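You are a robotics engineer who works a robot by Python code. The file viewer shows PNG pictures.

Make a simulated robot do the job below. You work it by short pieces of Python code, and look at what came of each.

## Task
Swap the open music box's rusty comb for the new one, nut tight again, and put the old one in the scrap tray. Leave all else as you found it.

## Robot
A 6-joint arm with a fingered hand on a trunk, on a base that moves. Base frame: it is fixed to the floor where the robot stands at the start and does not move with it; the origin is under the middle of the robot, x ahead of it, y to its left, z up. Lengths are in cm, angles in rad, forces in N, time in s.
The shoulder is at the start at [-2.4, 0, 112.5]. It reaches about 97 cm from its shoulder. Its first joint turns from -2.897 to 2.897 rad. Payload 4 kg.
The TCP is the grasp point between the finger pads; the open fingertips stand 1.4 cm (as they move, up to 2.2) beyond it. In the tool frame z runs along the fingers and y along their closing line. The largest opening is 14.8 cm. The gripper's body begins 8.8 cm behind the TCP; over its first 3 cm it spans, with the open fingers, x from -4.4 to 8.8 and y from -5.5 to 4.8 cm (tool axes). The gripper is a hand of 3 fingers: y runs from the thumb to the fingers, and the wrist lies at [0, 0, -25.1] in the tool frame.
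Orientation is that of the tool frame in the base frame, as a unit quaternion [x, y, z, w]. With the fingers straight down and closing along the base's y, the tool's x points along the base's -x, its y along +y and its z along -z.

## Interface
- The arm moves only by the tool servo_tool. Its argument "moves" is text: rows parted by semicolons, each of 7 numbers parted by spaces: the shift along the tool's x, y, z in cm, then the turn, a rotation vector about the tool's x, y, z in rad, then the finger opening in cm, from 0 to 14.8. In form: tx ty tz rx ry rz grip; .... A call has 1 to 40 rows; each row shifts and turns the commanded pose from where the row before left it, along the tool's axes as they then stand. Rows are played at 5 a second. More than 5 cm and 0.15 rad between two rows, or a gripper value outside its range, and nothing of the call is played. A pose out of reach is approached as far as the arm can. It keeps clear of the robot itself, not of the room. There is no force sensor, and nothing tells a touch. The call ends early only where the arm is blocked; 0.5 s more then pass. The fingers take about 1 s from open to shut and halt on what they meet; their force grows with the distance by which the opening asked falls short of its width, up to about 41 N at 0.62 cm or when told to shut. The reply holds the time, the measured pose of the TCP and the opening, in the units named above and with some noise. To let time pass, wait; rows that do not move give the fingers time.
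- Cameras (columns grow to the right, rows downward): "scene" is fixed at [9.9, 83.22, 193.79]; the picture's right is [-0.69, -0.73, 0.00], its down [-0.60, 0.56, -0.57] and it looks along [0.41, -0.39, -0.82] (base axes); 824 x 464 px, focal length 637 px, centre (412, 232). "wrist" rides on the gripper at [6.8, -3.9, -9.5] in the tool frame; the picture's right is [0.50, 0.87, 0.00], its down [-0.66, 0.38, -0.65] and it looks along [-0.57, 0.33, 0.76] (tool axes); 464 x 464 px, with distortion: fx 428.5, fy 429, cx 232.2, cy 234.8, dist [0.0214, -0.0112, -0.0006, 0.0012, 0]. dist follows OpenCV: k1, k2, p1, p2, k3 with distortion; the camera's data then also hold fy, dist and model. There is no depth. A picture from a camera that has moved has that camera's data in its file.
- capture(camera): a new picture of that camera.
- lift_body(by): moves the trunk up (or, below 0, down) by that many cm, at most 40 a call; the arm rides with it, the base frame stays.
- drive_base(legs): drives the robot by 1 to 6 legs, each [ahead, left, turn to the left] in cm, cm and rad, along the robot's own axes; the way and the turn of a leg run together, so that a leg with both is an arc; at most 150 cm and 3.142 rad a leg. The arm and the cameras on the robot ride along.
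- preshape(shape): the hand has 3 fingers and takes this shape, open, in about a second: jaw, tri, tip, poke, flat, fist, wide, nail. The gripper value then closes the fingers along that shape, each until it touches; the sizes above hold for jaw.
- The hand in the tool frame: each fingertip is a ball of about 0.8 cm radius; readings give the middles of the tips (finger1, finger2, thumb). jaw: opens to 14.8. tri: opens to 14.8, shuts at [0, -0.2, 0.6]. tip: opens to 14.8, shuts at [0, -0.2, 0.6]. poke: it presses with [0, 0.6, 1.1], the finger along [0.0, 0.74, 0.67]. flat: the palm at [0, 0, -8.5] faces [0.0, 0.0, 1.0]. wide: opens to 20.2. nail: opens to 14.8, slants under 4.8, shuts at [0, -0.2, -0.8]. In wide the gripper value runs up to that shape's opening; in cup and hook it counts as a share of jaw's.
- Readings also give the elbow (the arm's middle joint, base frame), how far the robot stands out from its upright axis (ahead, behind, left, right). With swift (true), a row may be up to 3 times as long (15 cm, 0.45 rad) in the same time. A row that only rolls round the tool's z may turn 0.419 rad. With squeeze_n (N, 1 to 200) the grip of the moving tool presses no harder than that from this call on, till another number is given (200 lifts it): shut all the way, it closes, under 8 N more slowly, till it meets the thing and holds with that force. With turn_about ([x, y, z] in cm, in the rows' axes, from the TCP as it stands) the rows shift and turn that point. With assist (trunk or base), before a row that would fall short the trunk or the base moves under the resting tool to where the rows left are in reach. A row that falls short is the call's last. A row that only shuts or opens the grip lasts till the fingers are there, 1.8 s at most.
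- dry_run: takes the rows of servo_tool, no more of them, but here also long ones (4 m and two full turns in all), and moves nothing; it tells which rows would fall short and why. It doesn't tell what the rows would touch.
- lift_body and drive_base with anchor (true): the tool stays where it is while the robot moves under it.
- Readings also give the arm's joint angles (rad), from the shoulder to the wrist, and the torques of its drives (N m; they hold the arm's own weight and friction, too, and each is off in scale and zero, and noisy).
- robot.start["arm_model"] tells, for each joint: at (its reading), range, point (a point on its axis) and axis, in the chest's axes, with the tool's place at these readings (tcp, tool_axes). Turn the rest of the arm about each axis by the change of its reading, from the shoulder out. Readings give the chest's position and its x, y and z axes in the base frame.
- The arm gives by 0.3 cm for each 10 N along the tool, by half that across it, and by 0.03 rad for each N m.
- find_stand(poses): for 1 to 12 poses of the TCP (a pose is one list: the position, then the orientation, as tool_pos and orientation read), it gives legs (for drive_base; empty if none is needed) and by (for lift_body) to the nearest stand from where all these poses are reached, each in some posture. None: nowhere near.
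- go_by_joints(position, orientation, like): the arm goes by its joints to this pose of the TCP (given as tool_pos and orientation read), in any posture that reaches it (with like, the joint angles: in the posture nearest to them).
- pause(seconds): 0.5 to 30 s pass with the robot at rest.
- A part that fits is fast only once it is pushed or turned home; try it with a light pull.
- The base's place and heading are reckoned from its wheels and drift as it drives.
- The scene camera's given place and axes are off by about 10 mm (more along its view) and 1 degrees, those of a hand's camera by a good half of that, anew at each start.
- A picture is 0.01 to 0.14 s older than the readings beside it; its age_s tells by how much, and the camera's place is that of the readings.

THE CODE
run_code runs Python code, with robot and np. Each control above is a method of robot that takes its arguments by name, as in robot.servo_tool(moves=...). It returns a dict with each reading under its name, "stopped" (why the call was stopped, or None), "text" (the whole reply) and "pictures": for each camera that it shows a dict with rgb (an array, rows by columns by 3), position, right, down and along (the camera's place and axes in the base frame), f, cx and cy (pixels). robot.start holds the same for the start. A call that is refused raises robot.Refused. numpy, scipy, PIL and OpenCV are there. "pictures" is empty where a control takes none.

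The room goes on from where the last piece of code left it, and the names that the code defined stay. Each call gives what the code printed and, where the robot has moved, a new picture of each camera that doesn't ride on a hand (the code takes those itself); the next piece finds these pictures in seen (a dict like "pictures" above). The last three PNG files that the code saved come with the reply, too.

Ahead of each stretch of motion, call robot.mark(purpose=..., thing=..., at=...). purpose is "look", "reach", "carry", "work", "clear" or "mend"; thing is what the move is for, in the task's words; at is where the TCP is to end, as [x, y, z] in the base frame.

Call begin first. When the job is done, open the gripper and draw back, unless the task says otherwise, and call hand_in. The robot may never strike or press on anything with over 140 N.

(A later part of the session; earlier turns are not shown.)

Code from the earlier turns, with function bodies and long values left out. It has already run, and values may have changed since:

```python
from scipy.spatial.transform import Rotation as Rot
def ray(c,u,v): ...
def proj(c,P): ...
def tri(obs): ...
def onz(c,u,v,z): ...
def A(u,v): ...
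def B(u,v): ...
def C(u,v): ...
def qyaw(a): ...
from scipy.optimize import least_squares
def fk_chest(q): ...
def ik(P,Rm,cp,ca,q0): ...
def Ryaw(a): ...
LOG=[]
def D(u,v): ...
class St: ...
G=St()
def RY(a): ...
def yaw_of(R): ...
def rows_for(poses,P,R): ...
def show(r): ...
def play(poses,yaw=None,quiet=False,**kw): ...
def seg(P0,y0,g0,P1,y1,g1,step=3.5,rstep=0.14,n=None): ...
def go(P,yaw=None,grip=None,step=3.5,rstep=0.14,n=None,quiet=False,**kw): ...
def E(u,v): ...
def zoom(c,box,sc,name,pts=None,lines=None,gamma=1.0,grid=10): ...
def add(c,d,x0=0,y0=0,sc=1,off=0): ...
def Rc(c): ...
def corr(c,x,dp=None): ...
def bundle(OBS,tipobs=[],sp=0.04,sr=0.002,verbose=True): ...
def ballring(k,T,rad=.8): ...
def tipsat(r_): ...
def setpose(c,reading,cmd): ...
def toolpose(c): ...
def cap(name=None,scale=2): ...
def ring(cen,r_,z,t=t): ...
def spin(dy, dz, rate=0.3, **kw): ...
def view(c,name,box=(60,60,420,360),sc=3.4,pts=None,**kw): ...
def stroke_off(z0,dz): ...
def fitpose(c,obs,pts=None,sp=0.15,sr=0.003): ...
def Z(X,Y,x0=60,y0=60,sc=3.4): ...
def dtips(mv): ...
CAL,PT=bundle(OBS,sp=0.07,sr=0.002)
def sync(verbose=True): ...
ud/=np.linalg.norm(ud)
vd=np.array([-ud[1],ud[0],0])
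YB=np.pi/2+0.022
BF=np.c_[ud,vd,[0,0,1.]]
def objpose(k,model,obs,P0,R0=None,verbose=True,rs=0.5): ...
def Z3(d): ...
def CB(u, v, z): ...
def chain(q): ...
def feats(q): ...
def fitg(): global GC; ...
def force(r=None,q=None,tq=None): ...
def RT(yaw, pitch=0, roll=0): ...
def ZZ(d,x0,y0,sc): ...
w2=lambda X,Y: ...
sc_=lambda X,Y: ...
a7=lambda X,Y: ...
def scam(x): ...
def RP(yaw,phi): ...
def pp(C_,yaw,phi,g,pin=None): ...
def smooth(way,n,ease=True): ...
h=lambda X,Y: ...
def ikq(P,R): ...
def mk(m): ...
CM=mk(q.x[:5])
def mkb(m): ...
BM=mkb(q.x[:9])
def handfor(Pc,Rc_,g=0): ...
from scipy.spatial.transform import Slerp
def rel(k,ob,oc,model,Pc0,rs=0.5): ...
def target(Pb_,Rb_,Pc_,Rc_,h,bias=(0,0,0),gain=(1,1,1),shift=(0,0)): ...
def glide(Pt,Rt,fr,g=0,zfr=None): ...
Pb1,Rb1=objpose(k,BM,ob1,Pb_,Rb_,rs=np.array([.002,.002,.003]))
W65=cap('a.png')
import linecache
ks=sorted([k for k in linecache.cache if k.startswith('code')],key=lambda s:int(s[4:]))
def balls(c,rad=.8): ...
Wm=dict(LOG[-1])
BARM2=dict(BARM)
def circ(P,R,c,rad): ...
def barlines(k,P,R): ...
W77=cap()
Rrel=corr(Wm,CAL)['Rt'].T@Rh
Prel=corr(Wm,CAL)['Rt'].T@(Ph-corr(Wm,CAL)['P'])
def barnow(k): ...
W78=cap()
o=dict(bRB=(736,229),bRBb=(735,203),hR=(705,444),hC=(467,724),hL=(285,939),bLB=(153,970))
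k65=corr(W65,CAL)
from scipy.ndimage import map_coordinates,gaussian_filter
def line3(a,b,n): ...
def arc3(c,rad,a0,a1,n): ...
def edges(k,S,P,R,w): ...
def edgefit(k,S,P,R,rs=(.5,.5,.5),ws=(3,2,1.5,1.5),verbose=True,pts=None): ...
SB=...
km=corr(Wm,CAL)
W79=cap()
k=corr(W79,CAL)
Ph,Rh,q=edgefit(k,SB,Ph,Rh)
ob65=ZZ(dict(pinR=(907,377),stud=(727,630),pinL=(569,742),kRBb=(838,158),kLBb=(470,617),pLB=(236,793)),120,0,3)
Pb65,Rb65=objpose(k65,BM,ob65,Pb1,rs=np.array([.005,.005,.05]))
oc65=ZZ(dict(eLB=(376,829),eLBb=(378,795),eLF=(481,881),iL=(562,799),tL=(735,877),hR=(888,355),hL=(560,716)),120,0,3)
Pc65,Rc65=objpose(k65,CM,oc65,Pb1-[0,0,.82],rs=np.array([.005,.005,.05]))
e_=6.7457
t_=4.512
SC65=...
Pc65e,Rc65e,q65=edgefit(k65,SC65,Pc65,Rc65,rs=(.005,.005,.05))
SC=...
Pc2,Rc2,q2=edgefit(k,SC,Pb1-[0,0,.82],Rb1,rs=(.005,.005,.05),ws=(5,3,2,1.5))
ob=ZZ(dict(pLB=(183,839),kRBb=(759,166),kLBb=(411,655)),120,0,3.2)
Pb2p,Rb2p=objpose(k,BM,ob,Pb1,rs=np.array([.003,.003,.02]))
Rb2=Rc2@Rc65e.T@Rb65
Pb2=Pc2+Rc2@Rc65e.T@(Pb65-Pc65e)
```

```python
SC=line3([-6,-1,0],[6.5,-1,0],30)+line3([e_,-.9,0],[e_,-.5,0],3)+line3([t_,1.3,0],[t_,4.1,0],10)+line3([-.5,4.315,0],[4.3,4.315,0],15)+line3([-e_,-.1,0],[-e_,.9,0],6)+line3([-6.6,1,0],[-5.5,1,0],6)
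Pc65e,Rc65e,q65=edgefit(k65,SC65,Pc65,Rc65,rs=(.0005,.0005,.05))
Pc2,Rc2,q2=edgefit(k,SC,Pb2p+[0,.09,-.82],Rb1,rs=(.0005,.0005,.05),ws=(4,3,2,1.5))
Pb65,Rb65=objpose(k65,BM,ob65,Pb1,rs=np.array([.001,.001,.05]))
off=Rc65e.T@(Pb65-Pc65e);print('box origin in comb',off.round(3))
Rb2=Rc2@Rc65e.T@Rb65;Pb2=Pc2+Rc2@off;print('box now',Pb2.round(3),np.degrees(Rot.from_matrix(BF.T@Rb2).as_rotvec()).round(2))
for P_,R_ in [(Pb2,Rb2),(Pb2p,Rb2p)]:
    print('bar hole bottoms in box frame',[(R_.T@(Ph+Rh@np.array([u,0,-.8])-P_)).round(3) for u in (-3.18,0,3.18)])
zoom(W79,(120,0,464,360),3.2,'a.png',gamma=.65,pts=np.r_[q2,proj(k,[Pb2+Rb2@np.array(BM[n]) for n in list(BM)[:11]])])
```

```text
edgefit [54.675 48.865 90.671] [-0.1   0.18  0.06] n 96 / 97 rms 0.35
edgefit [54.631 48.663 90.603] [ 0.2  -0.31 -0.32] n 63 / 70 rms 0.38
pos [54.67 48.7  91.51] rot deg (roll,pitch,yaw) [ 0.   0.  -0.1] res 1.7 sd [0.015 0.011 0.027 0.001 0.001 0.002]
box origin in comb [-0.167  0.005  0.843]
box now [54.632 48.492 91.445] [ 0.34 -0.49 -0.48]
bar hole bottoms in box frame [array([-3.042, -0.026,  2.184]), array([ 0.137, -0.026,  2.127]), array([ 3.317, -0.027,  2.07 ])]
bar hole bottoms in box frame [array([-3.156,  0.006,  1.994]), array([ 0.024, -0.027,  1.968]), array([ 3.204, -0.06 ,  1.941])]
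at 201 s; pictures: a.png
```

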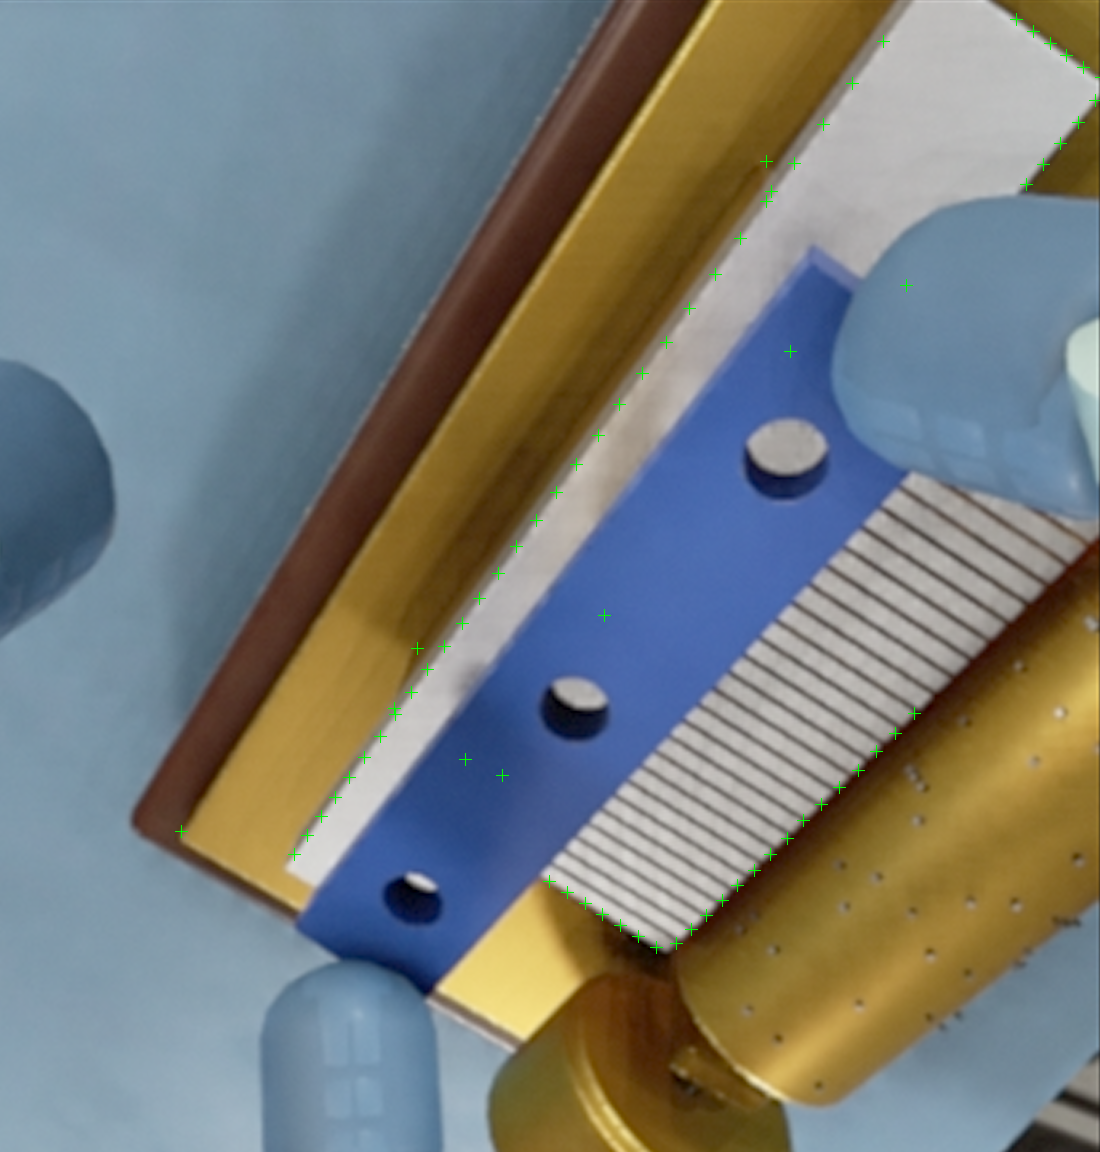

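```python
P0=G.P-ud*0.04+vd*0.02;R0=G.R
r=play([(P0+[0,0,-d],R0,0) for d in (.2,.5,.8,1.0)],YB);print(force(r))
W80=cap();k=corr(W80,CAL)
k79=corr(W79,CAL)
Ph,Rh,q=edgefit(k,SB,k['P']+k['Rt']@k79['Rt'].T@(Ph-k79['P']),k['Rt']@k79['Rt'].T@Rh)
Pc3,Rc3,q2=edgefit(k,SC[:-12]+SC[-6:],Pc2,Rc2,rs=(.0005,.0005,.05),ws=(4,3,2,1.5))
Pb3=Pc3+Rc3@np.array([-.08,0,.84])
print('bar hole bottoms in box frame',[(Rc3.T@(Ph+Rh@np.array([u,0,-.8])-Pb3)).round(3) for u in (-3.18,0,3.18)])
zoom(W80,(190,60,440,340),4,'a.png',gamma=.65)
zoom(W80,(270,190,330,250),14,'b.png',gamma=.65,lines=barlines(k,Ph,Rh)+[proj(k,circ(Pb3,Rc3,[0,0,.94],.22))])
```

```text
t 204.3 pos [56.35, 48.4, 95.11] cmd [56.42 48.48 95.13] q [0.703, -0.7, 0.091, -0.082] yaw 1.573/1.593 open 7.44 stopped None
  tips [[4.54, 1.88, 0.65], [-4.81, 2.1, 0.58], [-0.07, -3.74, 0.51]] j [-0.745, 0.471, 0.0, 1.819, -0.487, 0.681, -1.812] tq [-0.99, -18.3, 0.19, -6.06, -0.49, -0.12, 0.09]
(array([-0.7,  0.1, -0.6]), array([ 0.05, -1.07,  0.06, -0.28, -0.15,  0.04]))
edgefit [54.725 48.641 93.297] [ 7.67 -0.29 -0.87] n 143 / 152 rms 0.58
edgefit [54.609 48.809 90.547] [ 0.19 -0.31 -0.23] n 56 / 64 rms 0.22
bar hole bottoms in box frame [array([-3.256,  0.037,  1.123]), array([-0.076,  0.   ,  1.118]), array([ 3.104, -0.036,  1.114])]
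at 204 s; pictures: scene, a.png, b.png
```

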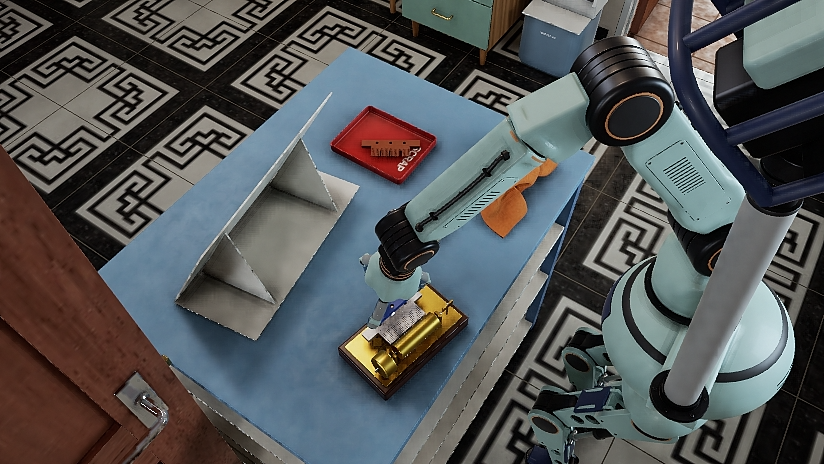

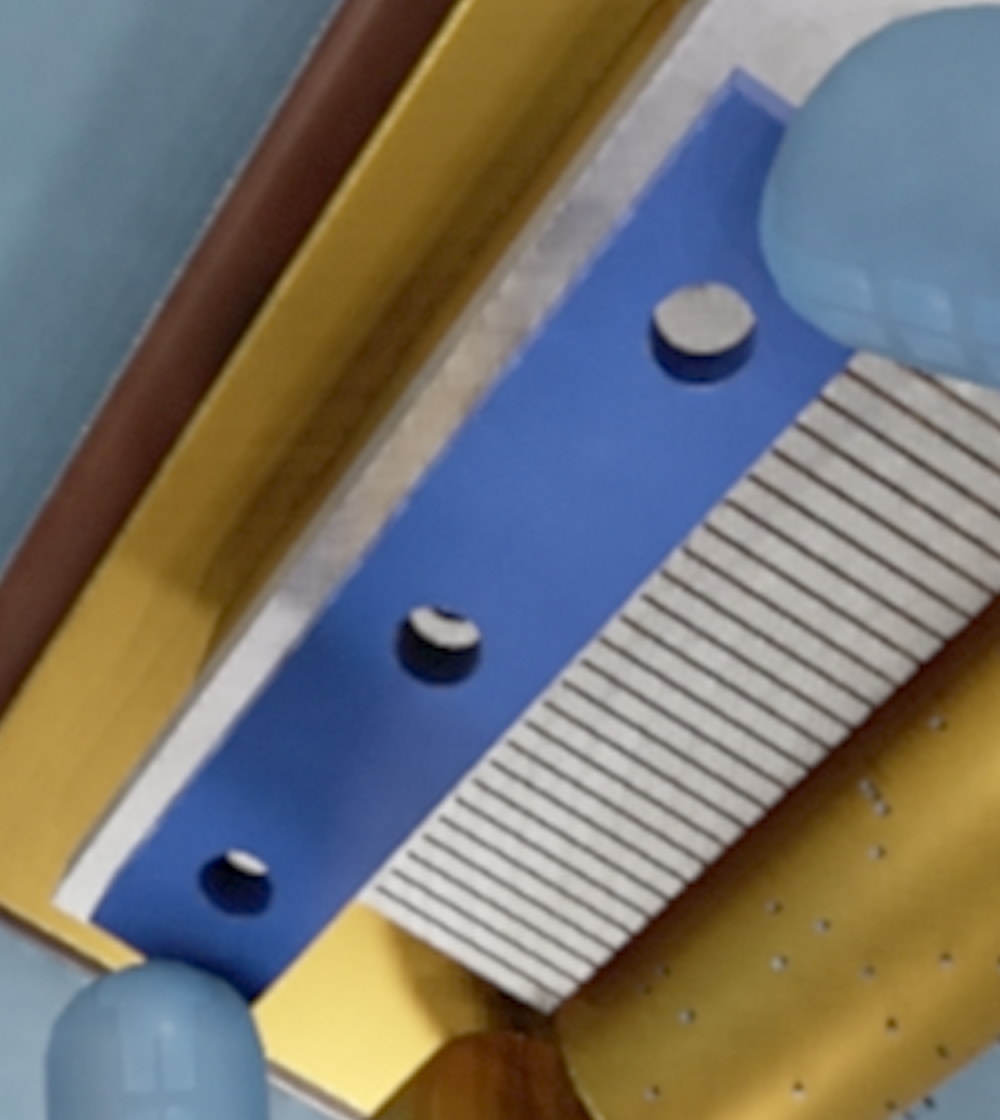

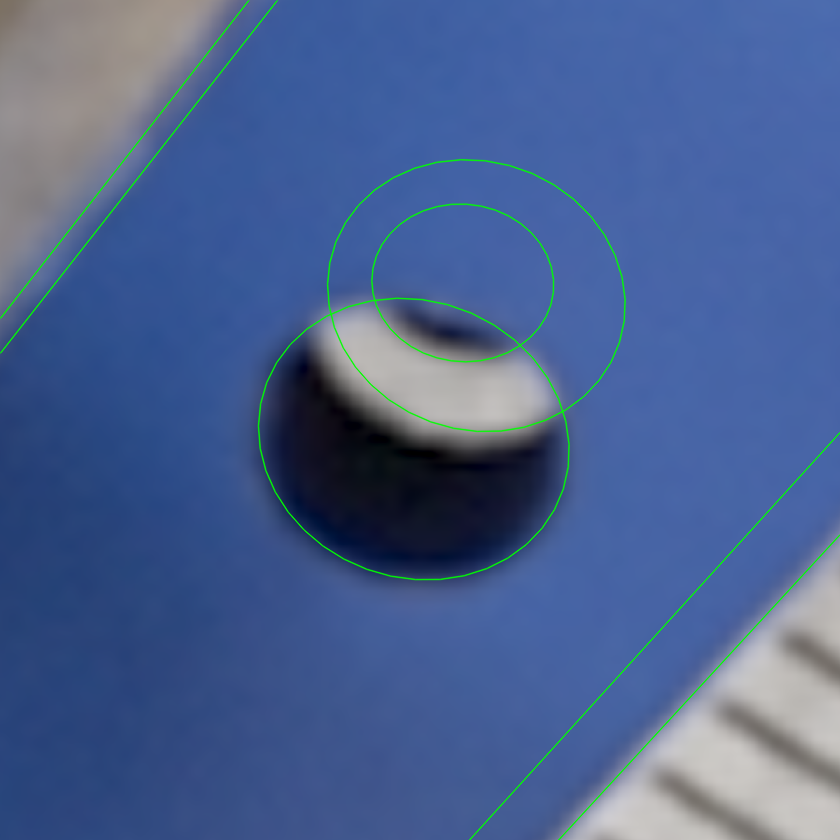

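```python
P0=G.P.copy()
r=play([(P0+[0,0,-d]+ud*a+vd*b,R0,0) for d,a,b in ((.15,.03,0),(.35,.04,.02),(.6,.04,.06),(.85,.04,.1))],YB);print(force(r))
def refit(Wp,Wn,Ph,Rh,Pc,Rc):
    kp=corr(Wp,CAL);k=corr(Wn,CAL)
    Ph,Rh,q=edgefit(k,SB,k['P']+k['Rt']@kp['Rt'].T@(Ph-kp['P']),k['Rt']@kp['Rt'].T@Rh)
    Pc,Rc,q2=edgefit(k,SC[:-12]+SC[-6:],Pc,Rc,rs=(.0005,.0005,.05),ws=(4,3,2,1.5))
    Pb=Pc+Rc@np.array([-.08,0,.84])
    print('bar hole bottoms in box frame',[(Rc.T@(Ph+Rh@np.array([u,0,-.8])-Pb)).round(3) for u in (-3.18,0,3.18)])
    return k,Ph,Rh,Pc,Rc,Pb
W81=cap();k,Ph,Rh,Pc3,Rc3,Pb3=refit(W80,W81,Ph,Rh,Pc3,Rc3)
zoom(W81,(190,60,440,340),4,'a.png',gamma=.65)
zoom(W81,(190,60,440,340),4,'b.png',gamma=.65,lines=barlines(k,Ph,Rh)+[proj(k,circ(Pb3,Rc3,c_,.22)) for c_ in ([0,0,.94],[3.18,0,-.06],[-3.18,0,-.06])])
```

```text
t 207.5 pos [56.32, 48.61, 94.31] cmd [56.32 48.52 94.28] q [0.703, -0.7, 0.091, -0.082] yaw 1.573/1.593 open 7.43 stopped None
  tips [[4.54, 1.88, 0.65], [-4.74, 1.98, 0.63], [-0.07, -3.74, 0.51]] j [-0.747, 0.482, 0.0, 1.829, -0.499, 0.661, -1.794] tq [-1.19, -17.51, 0.25, -5.7, -0.46, 0.21, 0.06]
(array([-0.2,  0.9, -0.4]), array([-0.15, -0.2 ,  0.32, -0.25,  0.18,  0.01]))
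edgefit [54.685 48.695 92.476] [ 8.83  0.27 -0.86] n 141 / 152 rms 0.5
edgefit [54.685 48.87  90.446] [ 0.19 -0.31 -0.27] n 54 / 64 rms 0.37
bar hole bottoms in box frame [array([-3.271,  0.162,  0.436]), array([-0.091,  0.13 ,  0.4  ]), array([3.089, 0.099, 0.364])]
at 208 s; pictures: scene, a.png, b.png
```

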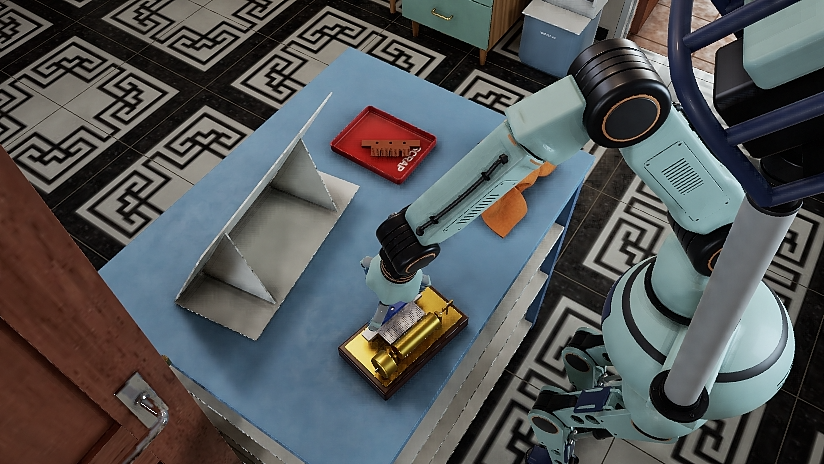

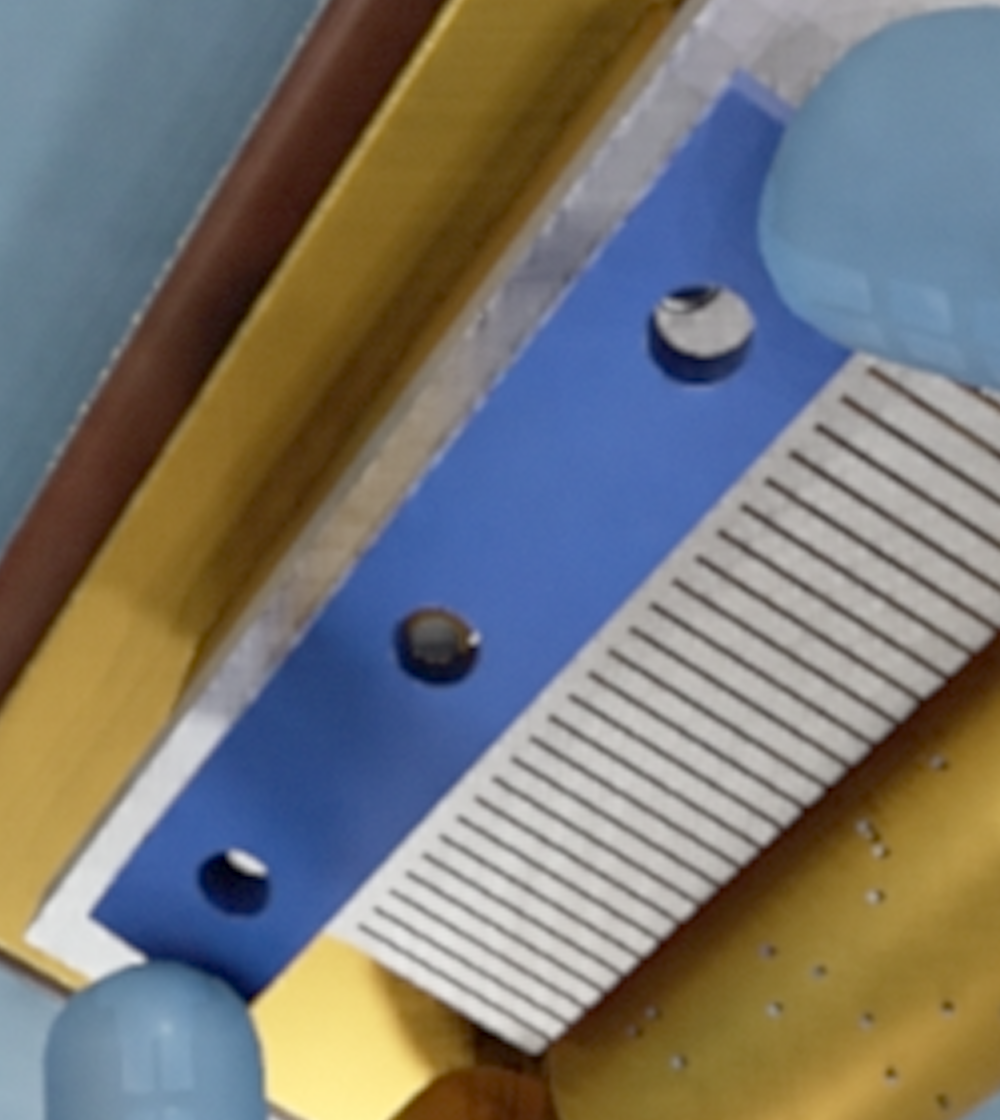

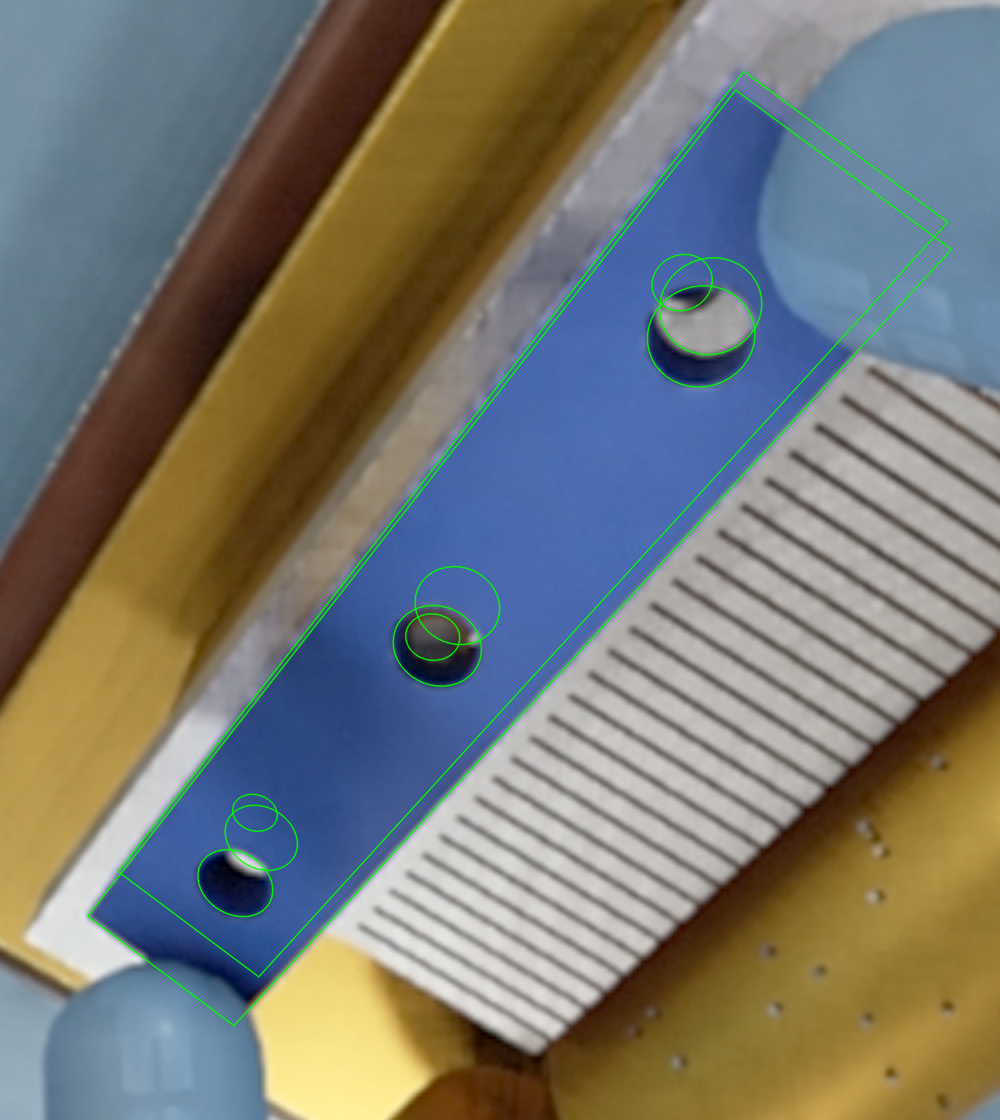

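```python
dR=Rot.from_rotvec([0,0,np.radians(.5)])
C0=Ph.copy();P0=C0+dR.apply(G.P-C0);R0=dR*G.R
r=play([(P0+[0,0,-d]+ud*a+vd*b,R0,0) for d,a,b in ((.15,.02,-.06),(.35,.03,-.1),(.55,.03,-.1),(.8,.03,-.08))],YB);print(force(r))
W82=cap();k,Ph,Rh,Pc3,Rc3,Pb3=refit(W81,W82,Ph,Rh,Pc3,Rc3)
zoom(W82,(190,60,440,340),4,'a.png',gamma=.65)
zoom(W82,(190,60,440,340),4,'b.png',gamma=.65,lines=barlines(k,Ph,Rh)+[proj(k,circ(Pb3,Rc3,c_,.22)) for c_ in ([0,0,.94],[3.18,0,-.06],[-3.18,0,-.06])])
```

```text
t 210.6 pos [56.3, 48.55, 93.57] cmd [56.4  48.57 93.48] q [0.706, -0.698, 0.092, -0.082] yaw 1.580/1.593 open 7.44 stopped None
  tips [[4.54, 1.88, 0.65], [-4.74, 1.98, 0.63], [-0.07, -3.74, 0.51]] j [-0.744, 0.497, 0.0, 1.829, -0.51, 0.646, -1.792] tq [-0.57, -18.15, 0.29, -6.24, -0.59, -0.11, 0.07]
(array([-1.7,  0.1, -0.2]), array([ 0.47, -0.68, -0.3 , -0.38, -0.14,  0.02]))
edgefit [54.696 48.721 91.758] [ 7.62  1.05 -0.15] n 129 / 152 rms 0.63
edgefit [54.765 48.768 90.687] [ 0.19 -0.3   0.59] n 45 / 64 rms 0.6
bar hole bottoms in box frame [array([-3.155,  0.216, -0.486]), array([ 0.024,  0.178, -0.562]), array([ 3.203,  0.14 , -0.637])]
at 211 s; pictures: scene, a.png, b.png
```

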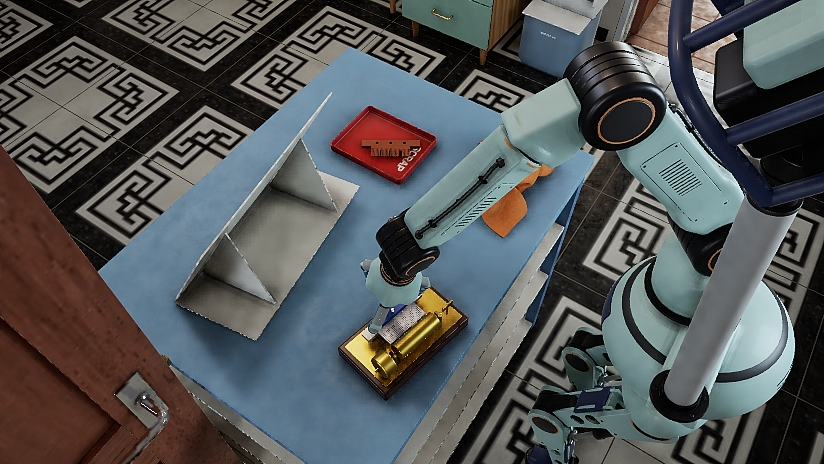

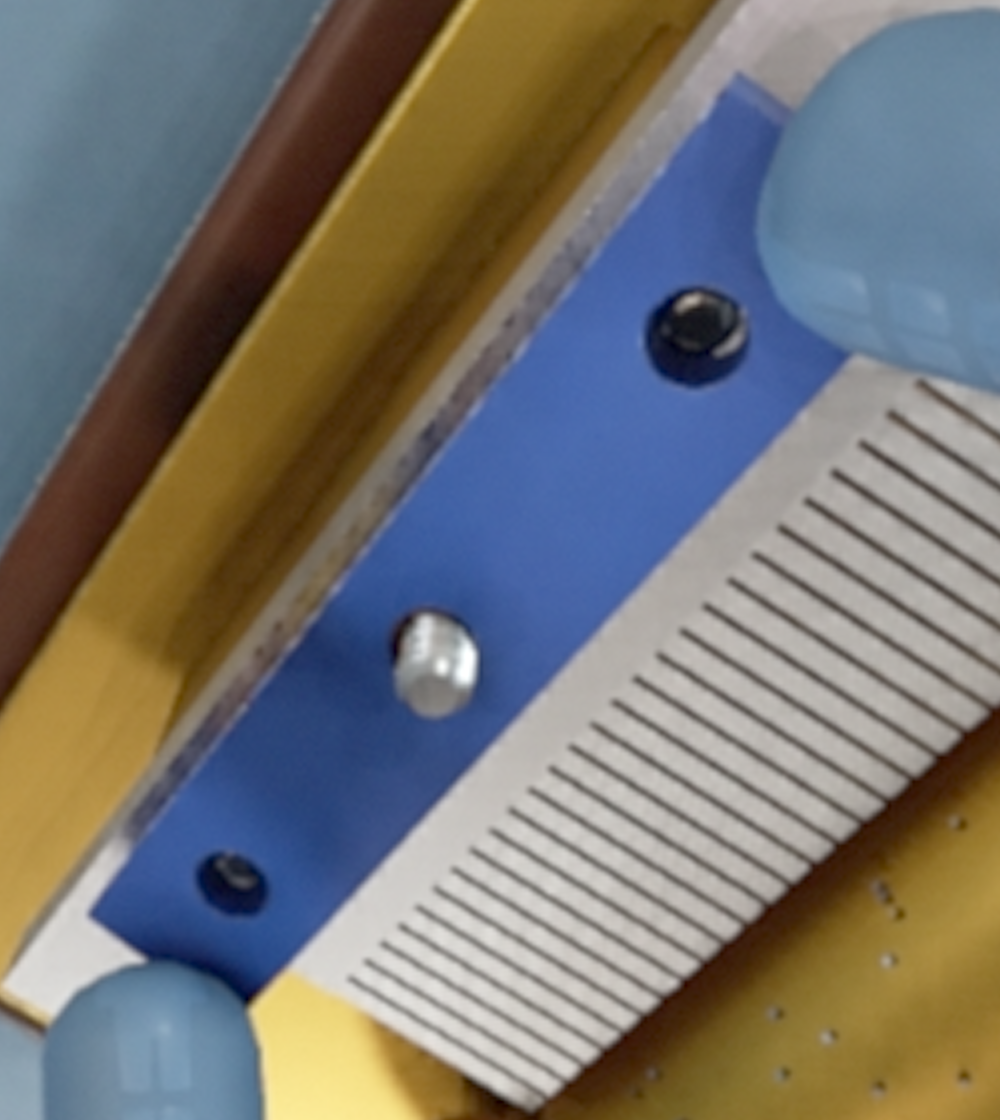

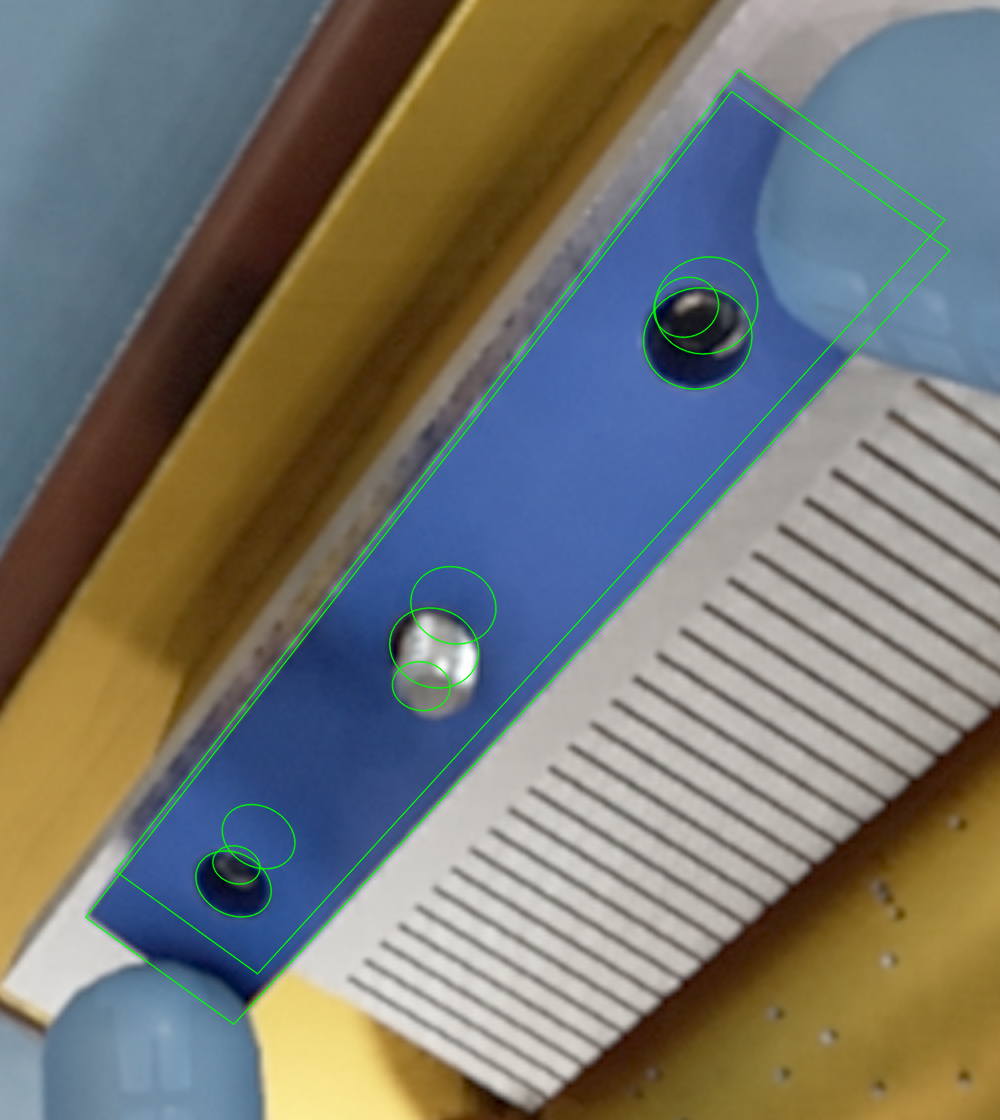

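```python
robot.mark(purpose='work',thing='clamp bar',at=[56.3,48.6,93.1])
P0=G.P.copy()
r=play([(P0+[0,0,-d]+vd*b,R0,0) for d,b in ((.15,.03),(.3,.06),(.42,.08))],YB);print(force(r))
W83=cap();k,Ph,Rh,Pc3,Rc3,Pb3=refit(W82,W83,Ph,Rh,Pc3,Rc3)
zoom(W83,(190,60,440,340),4,'a.png',gamma=.65)
```

```text
t 211.5 pos [56.31, 48.56, 93.28] cmd [56.32 48.56 93.06] q [0.706, -0.697, 0.091, -0.084] yaw 1.582/1.593 open 7.43 stopped None
  tips [[4.54, 1.88, 0.65], [-4.74, 1.98, 0.63], [-0.07, -3.74, 0.51]] j [-0.744, 0.503, 0.0, 1.833, -0.513, 0.635, -1.787] tq [-0.87, -16.9, 0.26, -5.36, -0.38, 0.01, 0.06]
(array([-0.8,  0.2,  1.7]), array([ 0.17,  0.62,  0.53, -0.17, -0.02,  0.01]))
edgefit [54.68  48.682 91.569] [-1.07  1.42  0.13] n 137 / 152 rms 0.56
edgefit [54.752 48.786 90.658] [ 0.18 -0.3   0.65] n 48 / 64 rms 0.69
bar hole bottoms in box frame [array([-3.219,  0.092, -0.632]), array([-0.041,  0.062, -0.728]), array([ 3.138,  0.032, -0.823])]
at 212 s; pictures: scene, a.png
```

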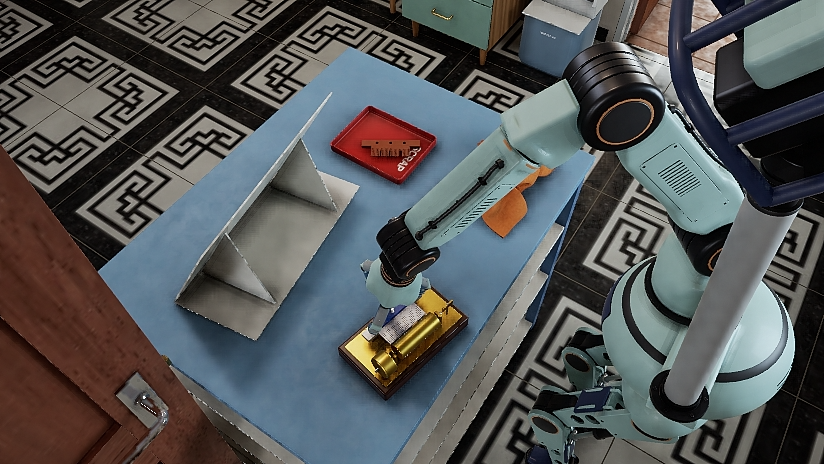

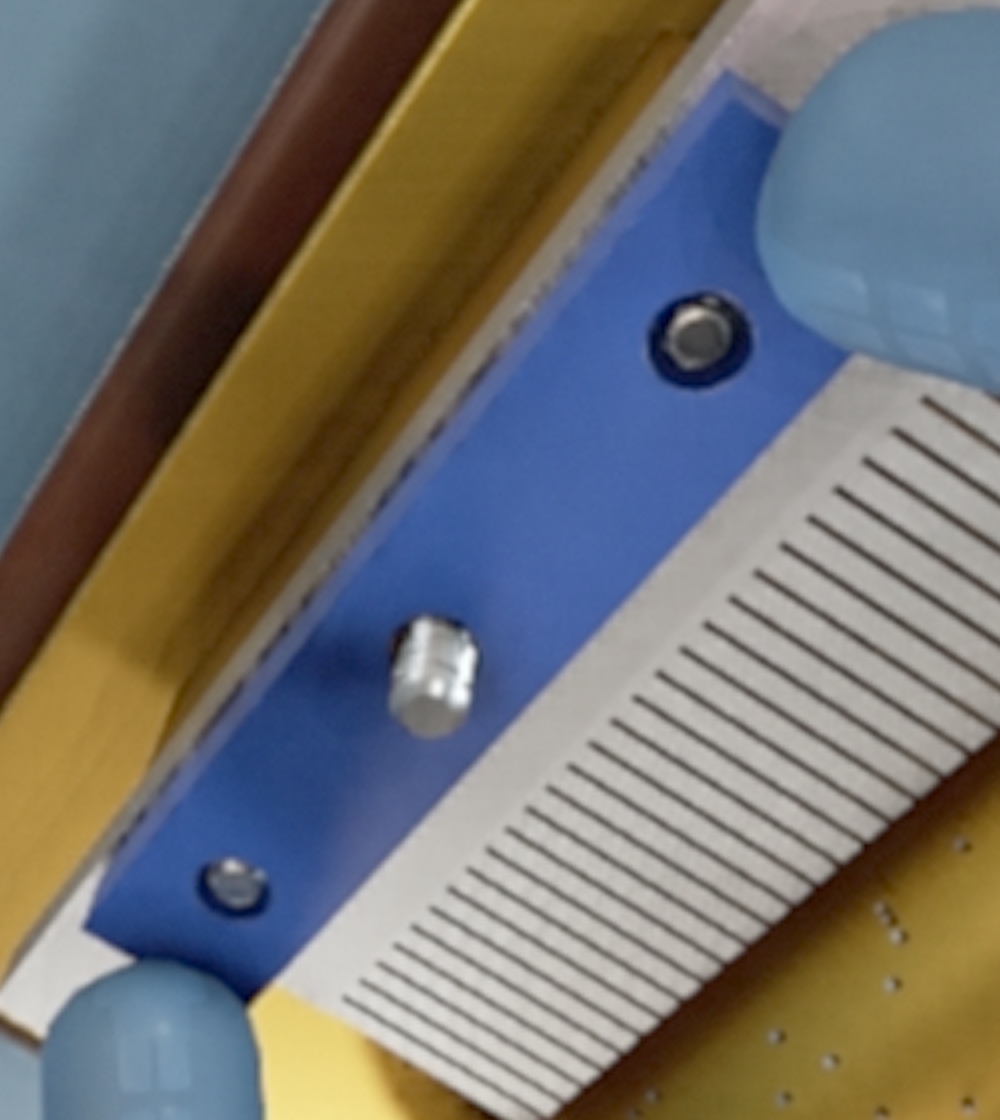

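```python
robot.mark(purpose='clear',thing='clamp bar',at=[57.0,48.2,96.3])
P0=G.P.copy()
way=[((0,0,.1),8.6),((0,0,.2),9.8),((.05,0,.3),10.8),((.1,0,.5),11.5),((.1,0,1.1),11.7),((.3,-.1,2.2),11.7),((.7,-.4,3.2),11.5)]
r=play([(P0+d,R0,g) for d,g in way],YB);print(force(r))
W84=cap('a.png')
robot.mark(purpose='reach',thing='nut',at=[64.5,40.4,86.0])
way=smooth([G.P,[59.8,45.8,96.2],[62.6,42.6,94.2],[64.1,40.85,91.3],[64.5,40.4,88.8]],11)
sl=Slerp([0,1],Rot.concatenate([G.R,RY(1.593)]))
fr=np.clip(np.arange(1,12)/7,0,1);fr=fr*fr*(3-2*fr)
ps=[(w_,sl(a),11.5+(4.8-11.5)*a) for w_,a in zip(way,fr)]
r=play(ps,1.593);print(force(r))
W85=cap('b.png')
```

```text
t 213.5 pos [56.88, 47.95, 96.36] cmd [57.02 48.16 96.26] q [0.706, -0.697, 0.091, -0.082] yaw 1.582/1.593 open 11.57 stopped None
  tips [[5.69, 3.17, 0.61], [-5.65, 3.22, 0.63], [0.01, -6.47, 0.54]] j [-0.733, 0.447, 0.0, 1.815, -0.468, 0.7, -1.854] tq [-1.47, -17.52, 0.23, -6.71, -0.35, 0.05, 0.05]
(array([ 0. ,  0. , -1.4]), array([-0.44, -0.52, -0.47, -0.14,  0.02,  0.  ]))
t 216.0 pos [64.36, 40.32, 88.87] cmd [64.5 40.4 88.8] q [0.714, -0.7, 0.001, -0.001] yaw 1.591/1.593 open 4.79 stopped None
  tips [[2.83, 1.65, 0.63], [-2.82, 1.59, 0.63], [-0.07, -3.22, 0.62]] j [-0.422, 0.618, 0.0, 1.691, -0.087, 0.71, -2.45] tq [-1.08, -19.23, 0.19, -5.87, -0.3, -0.07, 0.11]
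(array([-0.2, -0.2,  0.4]), array([-0.39,  0.03,  0.05, -0.09, -0.1 ,  0.06]))
at 216 s; pictures: scene, a.png, b.png
```

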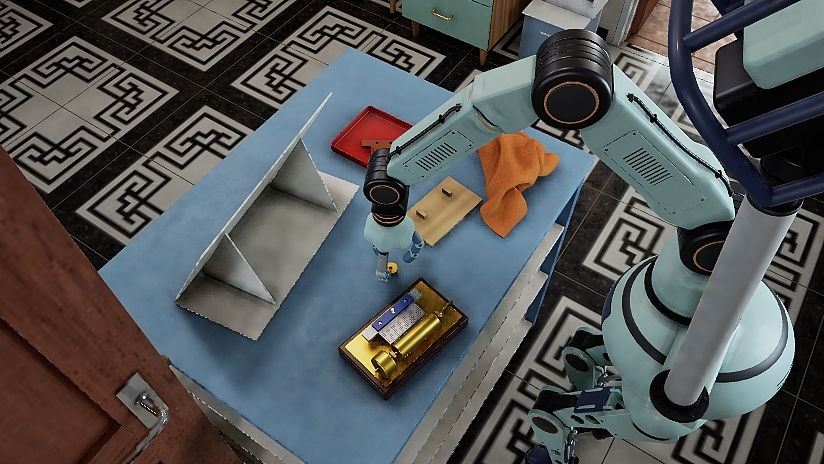

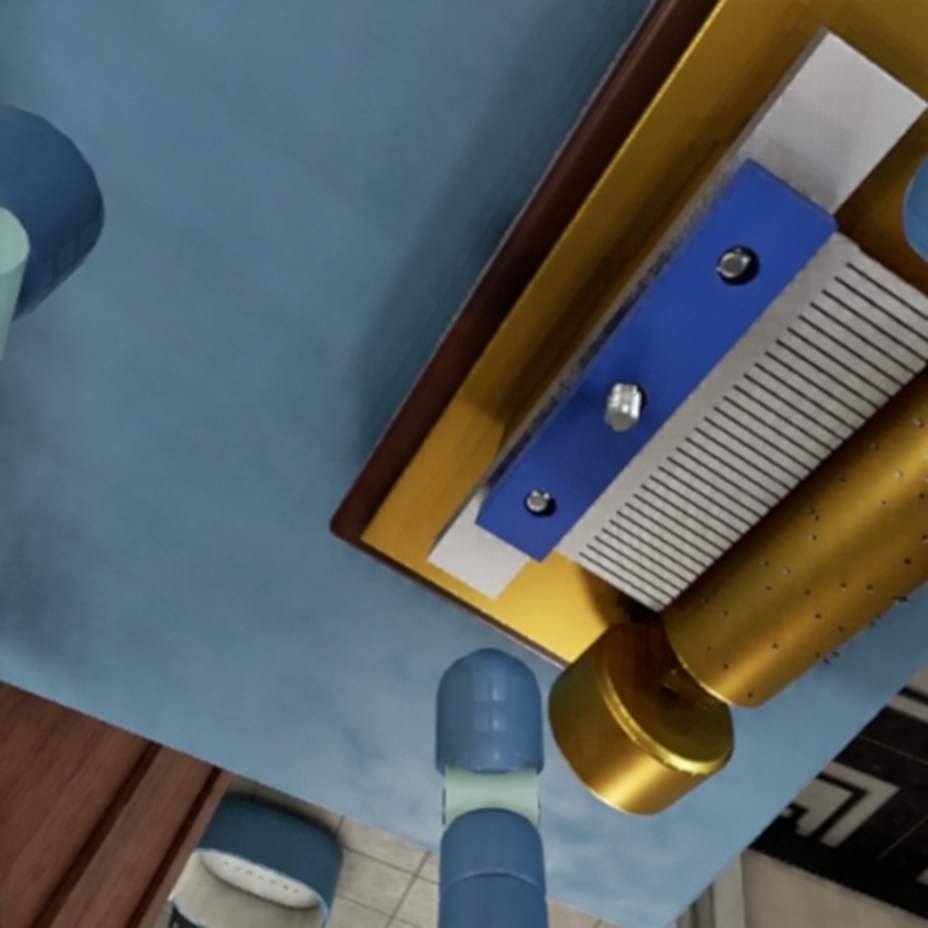

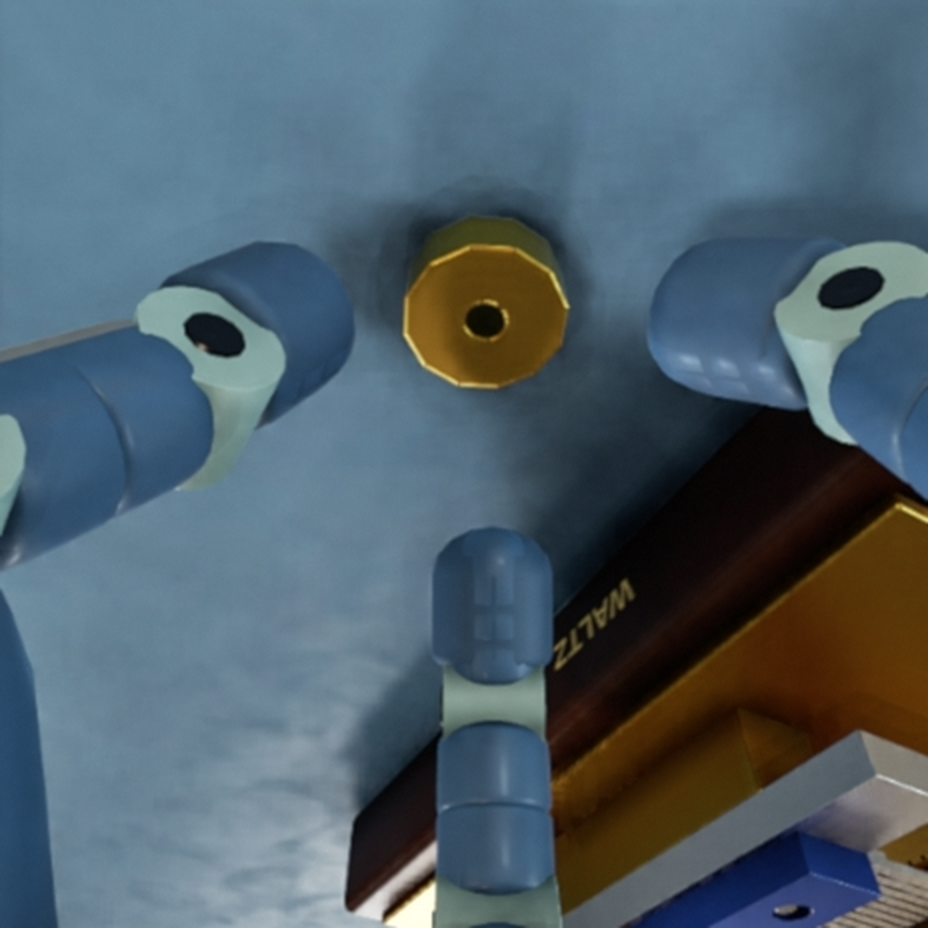

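```python
k=corr(W85,CAL)
print('nut',onz(k,486/2-.25,319/2-.25,85.76),'hand',k['P'].round(2))
k84=corr(W84,CAL)
Pb4,Rb4=objpose(k84,BM,{n:np.array(v)/2-.25 for n,v in dict(pinR=(734,265),stud=(621,418),pinL=(538,500),pLB=(363,540)).items()},Pb1,rs=np.array([.002,.002,.05]))
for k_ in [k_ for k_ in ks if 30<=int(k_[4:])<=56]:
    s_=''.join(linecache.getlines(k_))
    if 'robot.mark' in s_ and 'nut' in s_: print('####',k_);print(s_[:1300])
for i,c in enumerate(LOG[:27]):
    P,Rt=toolpose(c); print(i,P.round(2),'%.2f'%yaw_of(Rot.from_matrix(Rt)),c.get('tips'))
zoom(W85,(190,90,300,210),9,'a.png',gamma=.65)
```

```text
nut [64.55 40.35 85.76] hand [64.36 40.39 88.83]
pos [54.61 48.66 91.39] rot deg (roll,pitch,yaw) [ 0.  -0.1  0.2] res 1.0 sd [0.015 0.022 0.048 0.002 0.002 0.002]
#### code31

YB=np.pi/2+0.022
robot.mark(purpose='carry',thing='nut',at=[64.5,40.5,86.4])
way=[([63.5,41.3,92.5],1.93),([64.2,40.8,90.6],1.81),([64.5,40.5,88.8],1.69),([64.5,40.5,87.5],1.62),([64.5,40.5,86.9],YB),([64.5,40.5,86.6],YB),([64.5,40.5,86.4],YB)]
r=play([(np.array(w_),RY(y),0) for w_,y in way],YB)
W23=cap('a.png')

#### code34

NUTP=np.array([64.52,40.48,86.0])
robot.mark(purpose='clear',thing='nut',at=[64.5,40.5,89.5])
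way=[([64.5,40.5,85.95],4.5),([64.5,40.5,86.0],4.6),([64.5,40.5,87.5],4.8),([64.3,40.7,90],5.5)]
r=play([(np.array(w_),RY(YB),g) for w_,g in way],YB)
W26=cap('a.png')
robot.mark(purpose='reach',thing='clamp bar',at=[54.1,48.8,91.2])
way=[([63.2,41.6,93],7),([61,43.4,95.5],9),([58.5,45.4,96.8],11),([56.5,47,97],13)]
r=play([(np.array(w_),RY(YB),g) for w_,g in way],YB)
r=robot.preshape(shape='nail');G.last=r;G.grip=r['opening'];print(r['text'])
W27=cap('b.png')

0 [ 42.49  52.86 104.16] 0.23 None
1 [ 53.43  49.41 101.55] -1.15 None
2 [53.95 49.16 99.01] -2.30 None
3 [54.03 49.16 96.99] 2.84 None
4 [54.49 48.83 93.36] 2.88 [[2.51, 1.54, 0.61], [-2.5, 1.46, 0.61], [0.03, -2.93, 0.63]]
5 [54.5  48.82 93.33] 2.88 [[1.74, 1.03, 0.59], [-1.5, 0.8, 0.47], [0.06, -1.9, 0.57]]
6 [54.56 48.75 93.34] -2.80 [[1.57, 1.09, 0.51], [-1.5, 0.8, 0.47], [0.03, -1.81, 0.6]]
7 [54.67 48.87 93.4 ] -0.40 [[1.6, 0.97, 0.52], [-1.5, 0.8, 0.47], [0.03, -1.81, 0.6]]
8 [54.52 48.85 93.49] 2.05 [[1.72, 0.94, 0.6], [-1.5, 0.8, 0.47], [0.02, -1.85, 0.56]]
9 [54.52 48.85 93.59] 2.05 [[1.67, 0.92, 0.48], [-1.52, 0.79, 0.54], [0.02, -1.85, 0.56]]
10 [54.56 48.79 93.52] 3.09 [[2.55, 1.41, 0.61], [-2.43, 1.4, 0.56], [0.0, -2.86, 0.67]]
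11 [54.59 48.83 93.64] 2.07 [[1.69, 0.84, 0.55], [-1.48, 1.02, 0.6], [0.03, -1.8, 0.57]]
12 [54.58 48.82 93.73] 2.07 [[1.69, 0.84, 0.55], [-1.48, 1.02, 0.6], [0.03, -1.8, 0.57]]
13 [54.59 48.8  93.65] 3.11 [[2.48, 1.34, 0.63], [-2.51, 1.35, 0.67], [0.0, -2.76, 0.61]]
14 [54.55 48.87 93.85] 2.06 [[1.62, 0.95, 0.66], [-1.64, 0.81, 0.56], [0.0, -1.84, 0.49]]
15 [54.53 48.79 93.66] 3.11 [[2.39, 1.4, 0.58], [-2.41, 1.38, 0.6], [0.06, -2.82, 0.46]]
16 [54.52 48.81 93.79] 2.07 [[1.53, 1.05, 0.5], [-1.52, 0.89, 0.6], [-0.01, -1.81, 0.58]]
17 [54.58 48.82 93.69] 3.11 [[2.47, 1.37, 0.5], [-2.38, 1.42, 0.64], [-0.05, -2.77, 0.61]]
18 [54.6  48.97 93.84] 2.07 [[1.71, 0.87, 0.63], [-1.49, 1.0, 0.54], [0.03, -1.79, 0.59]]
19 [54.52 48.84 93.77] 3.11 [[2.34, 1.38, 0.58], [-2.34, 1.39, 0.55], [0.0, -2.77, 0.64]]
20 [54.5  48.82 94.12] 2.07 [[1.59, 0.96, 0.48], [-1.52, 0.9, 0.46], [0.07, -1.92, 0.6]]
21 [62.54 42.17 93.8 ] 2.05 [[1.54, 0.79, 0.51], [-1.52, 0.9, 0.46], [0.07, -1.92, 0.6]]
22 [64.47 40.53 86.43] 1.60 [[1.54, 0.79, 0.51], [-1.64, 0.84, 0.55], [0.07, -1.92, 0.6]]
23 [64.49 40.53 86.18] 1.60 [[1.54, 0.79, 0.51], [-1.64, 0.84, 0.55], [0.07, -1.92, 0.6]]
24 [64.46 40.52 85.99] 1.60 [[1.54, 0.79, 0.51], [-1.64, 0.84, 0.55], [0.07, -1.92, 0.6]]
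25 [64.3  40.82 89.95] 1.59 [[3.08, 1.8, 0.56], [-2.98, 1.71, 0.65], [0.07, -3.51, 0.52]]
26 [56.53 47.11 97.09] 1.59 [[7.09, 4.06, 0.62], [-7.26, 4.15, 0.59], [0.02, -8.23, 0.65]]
at 216 s; pictures: a.png
```

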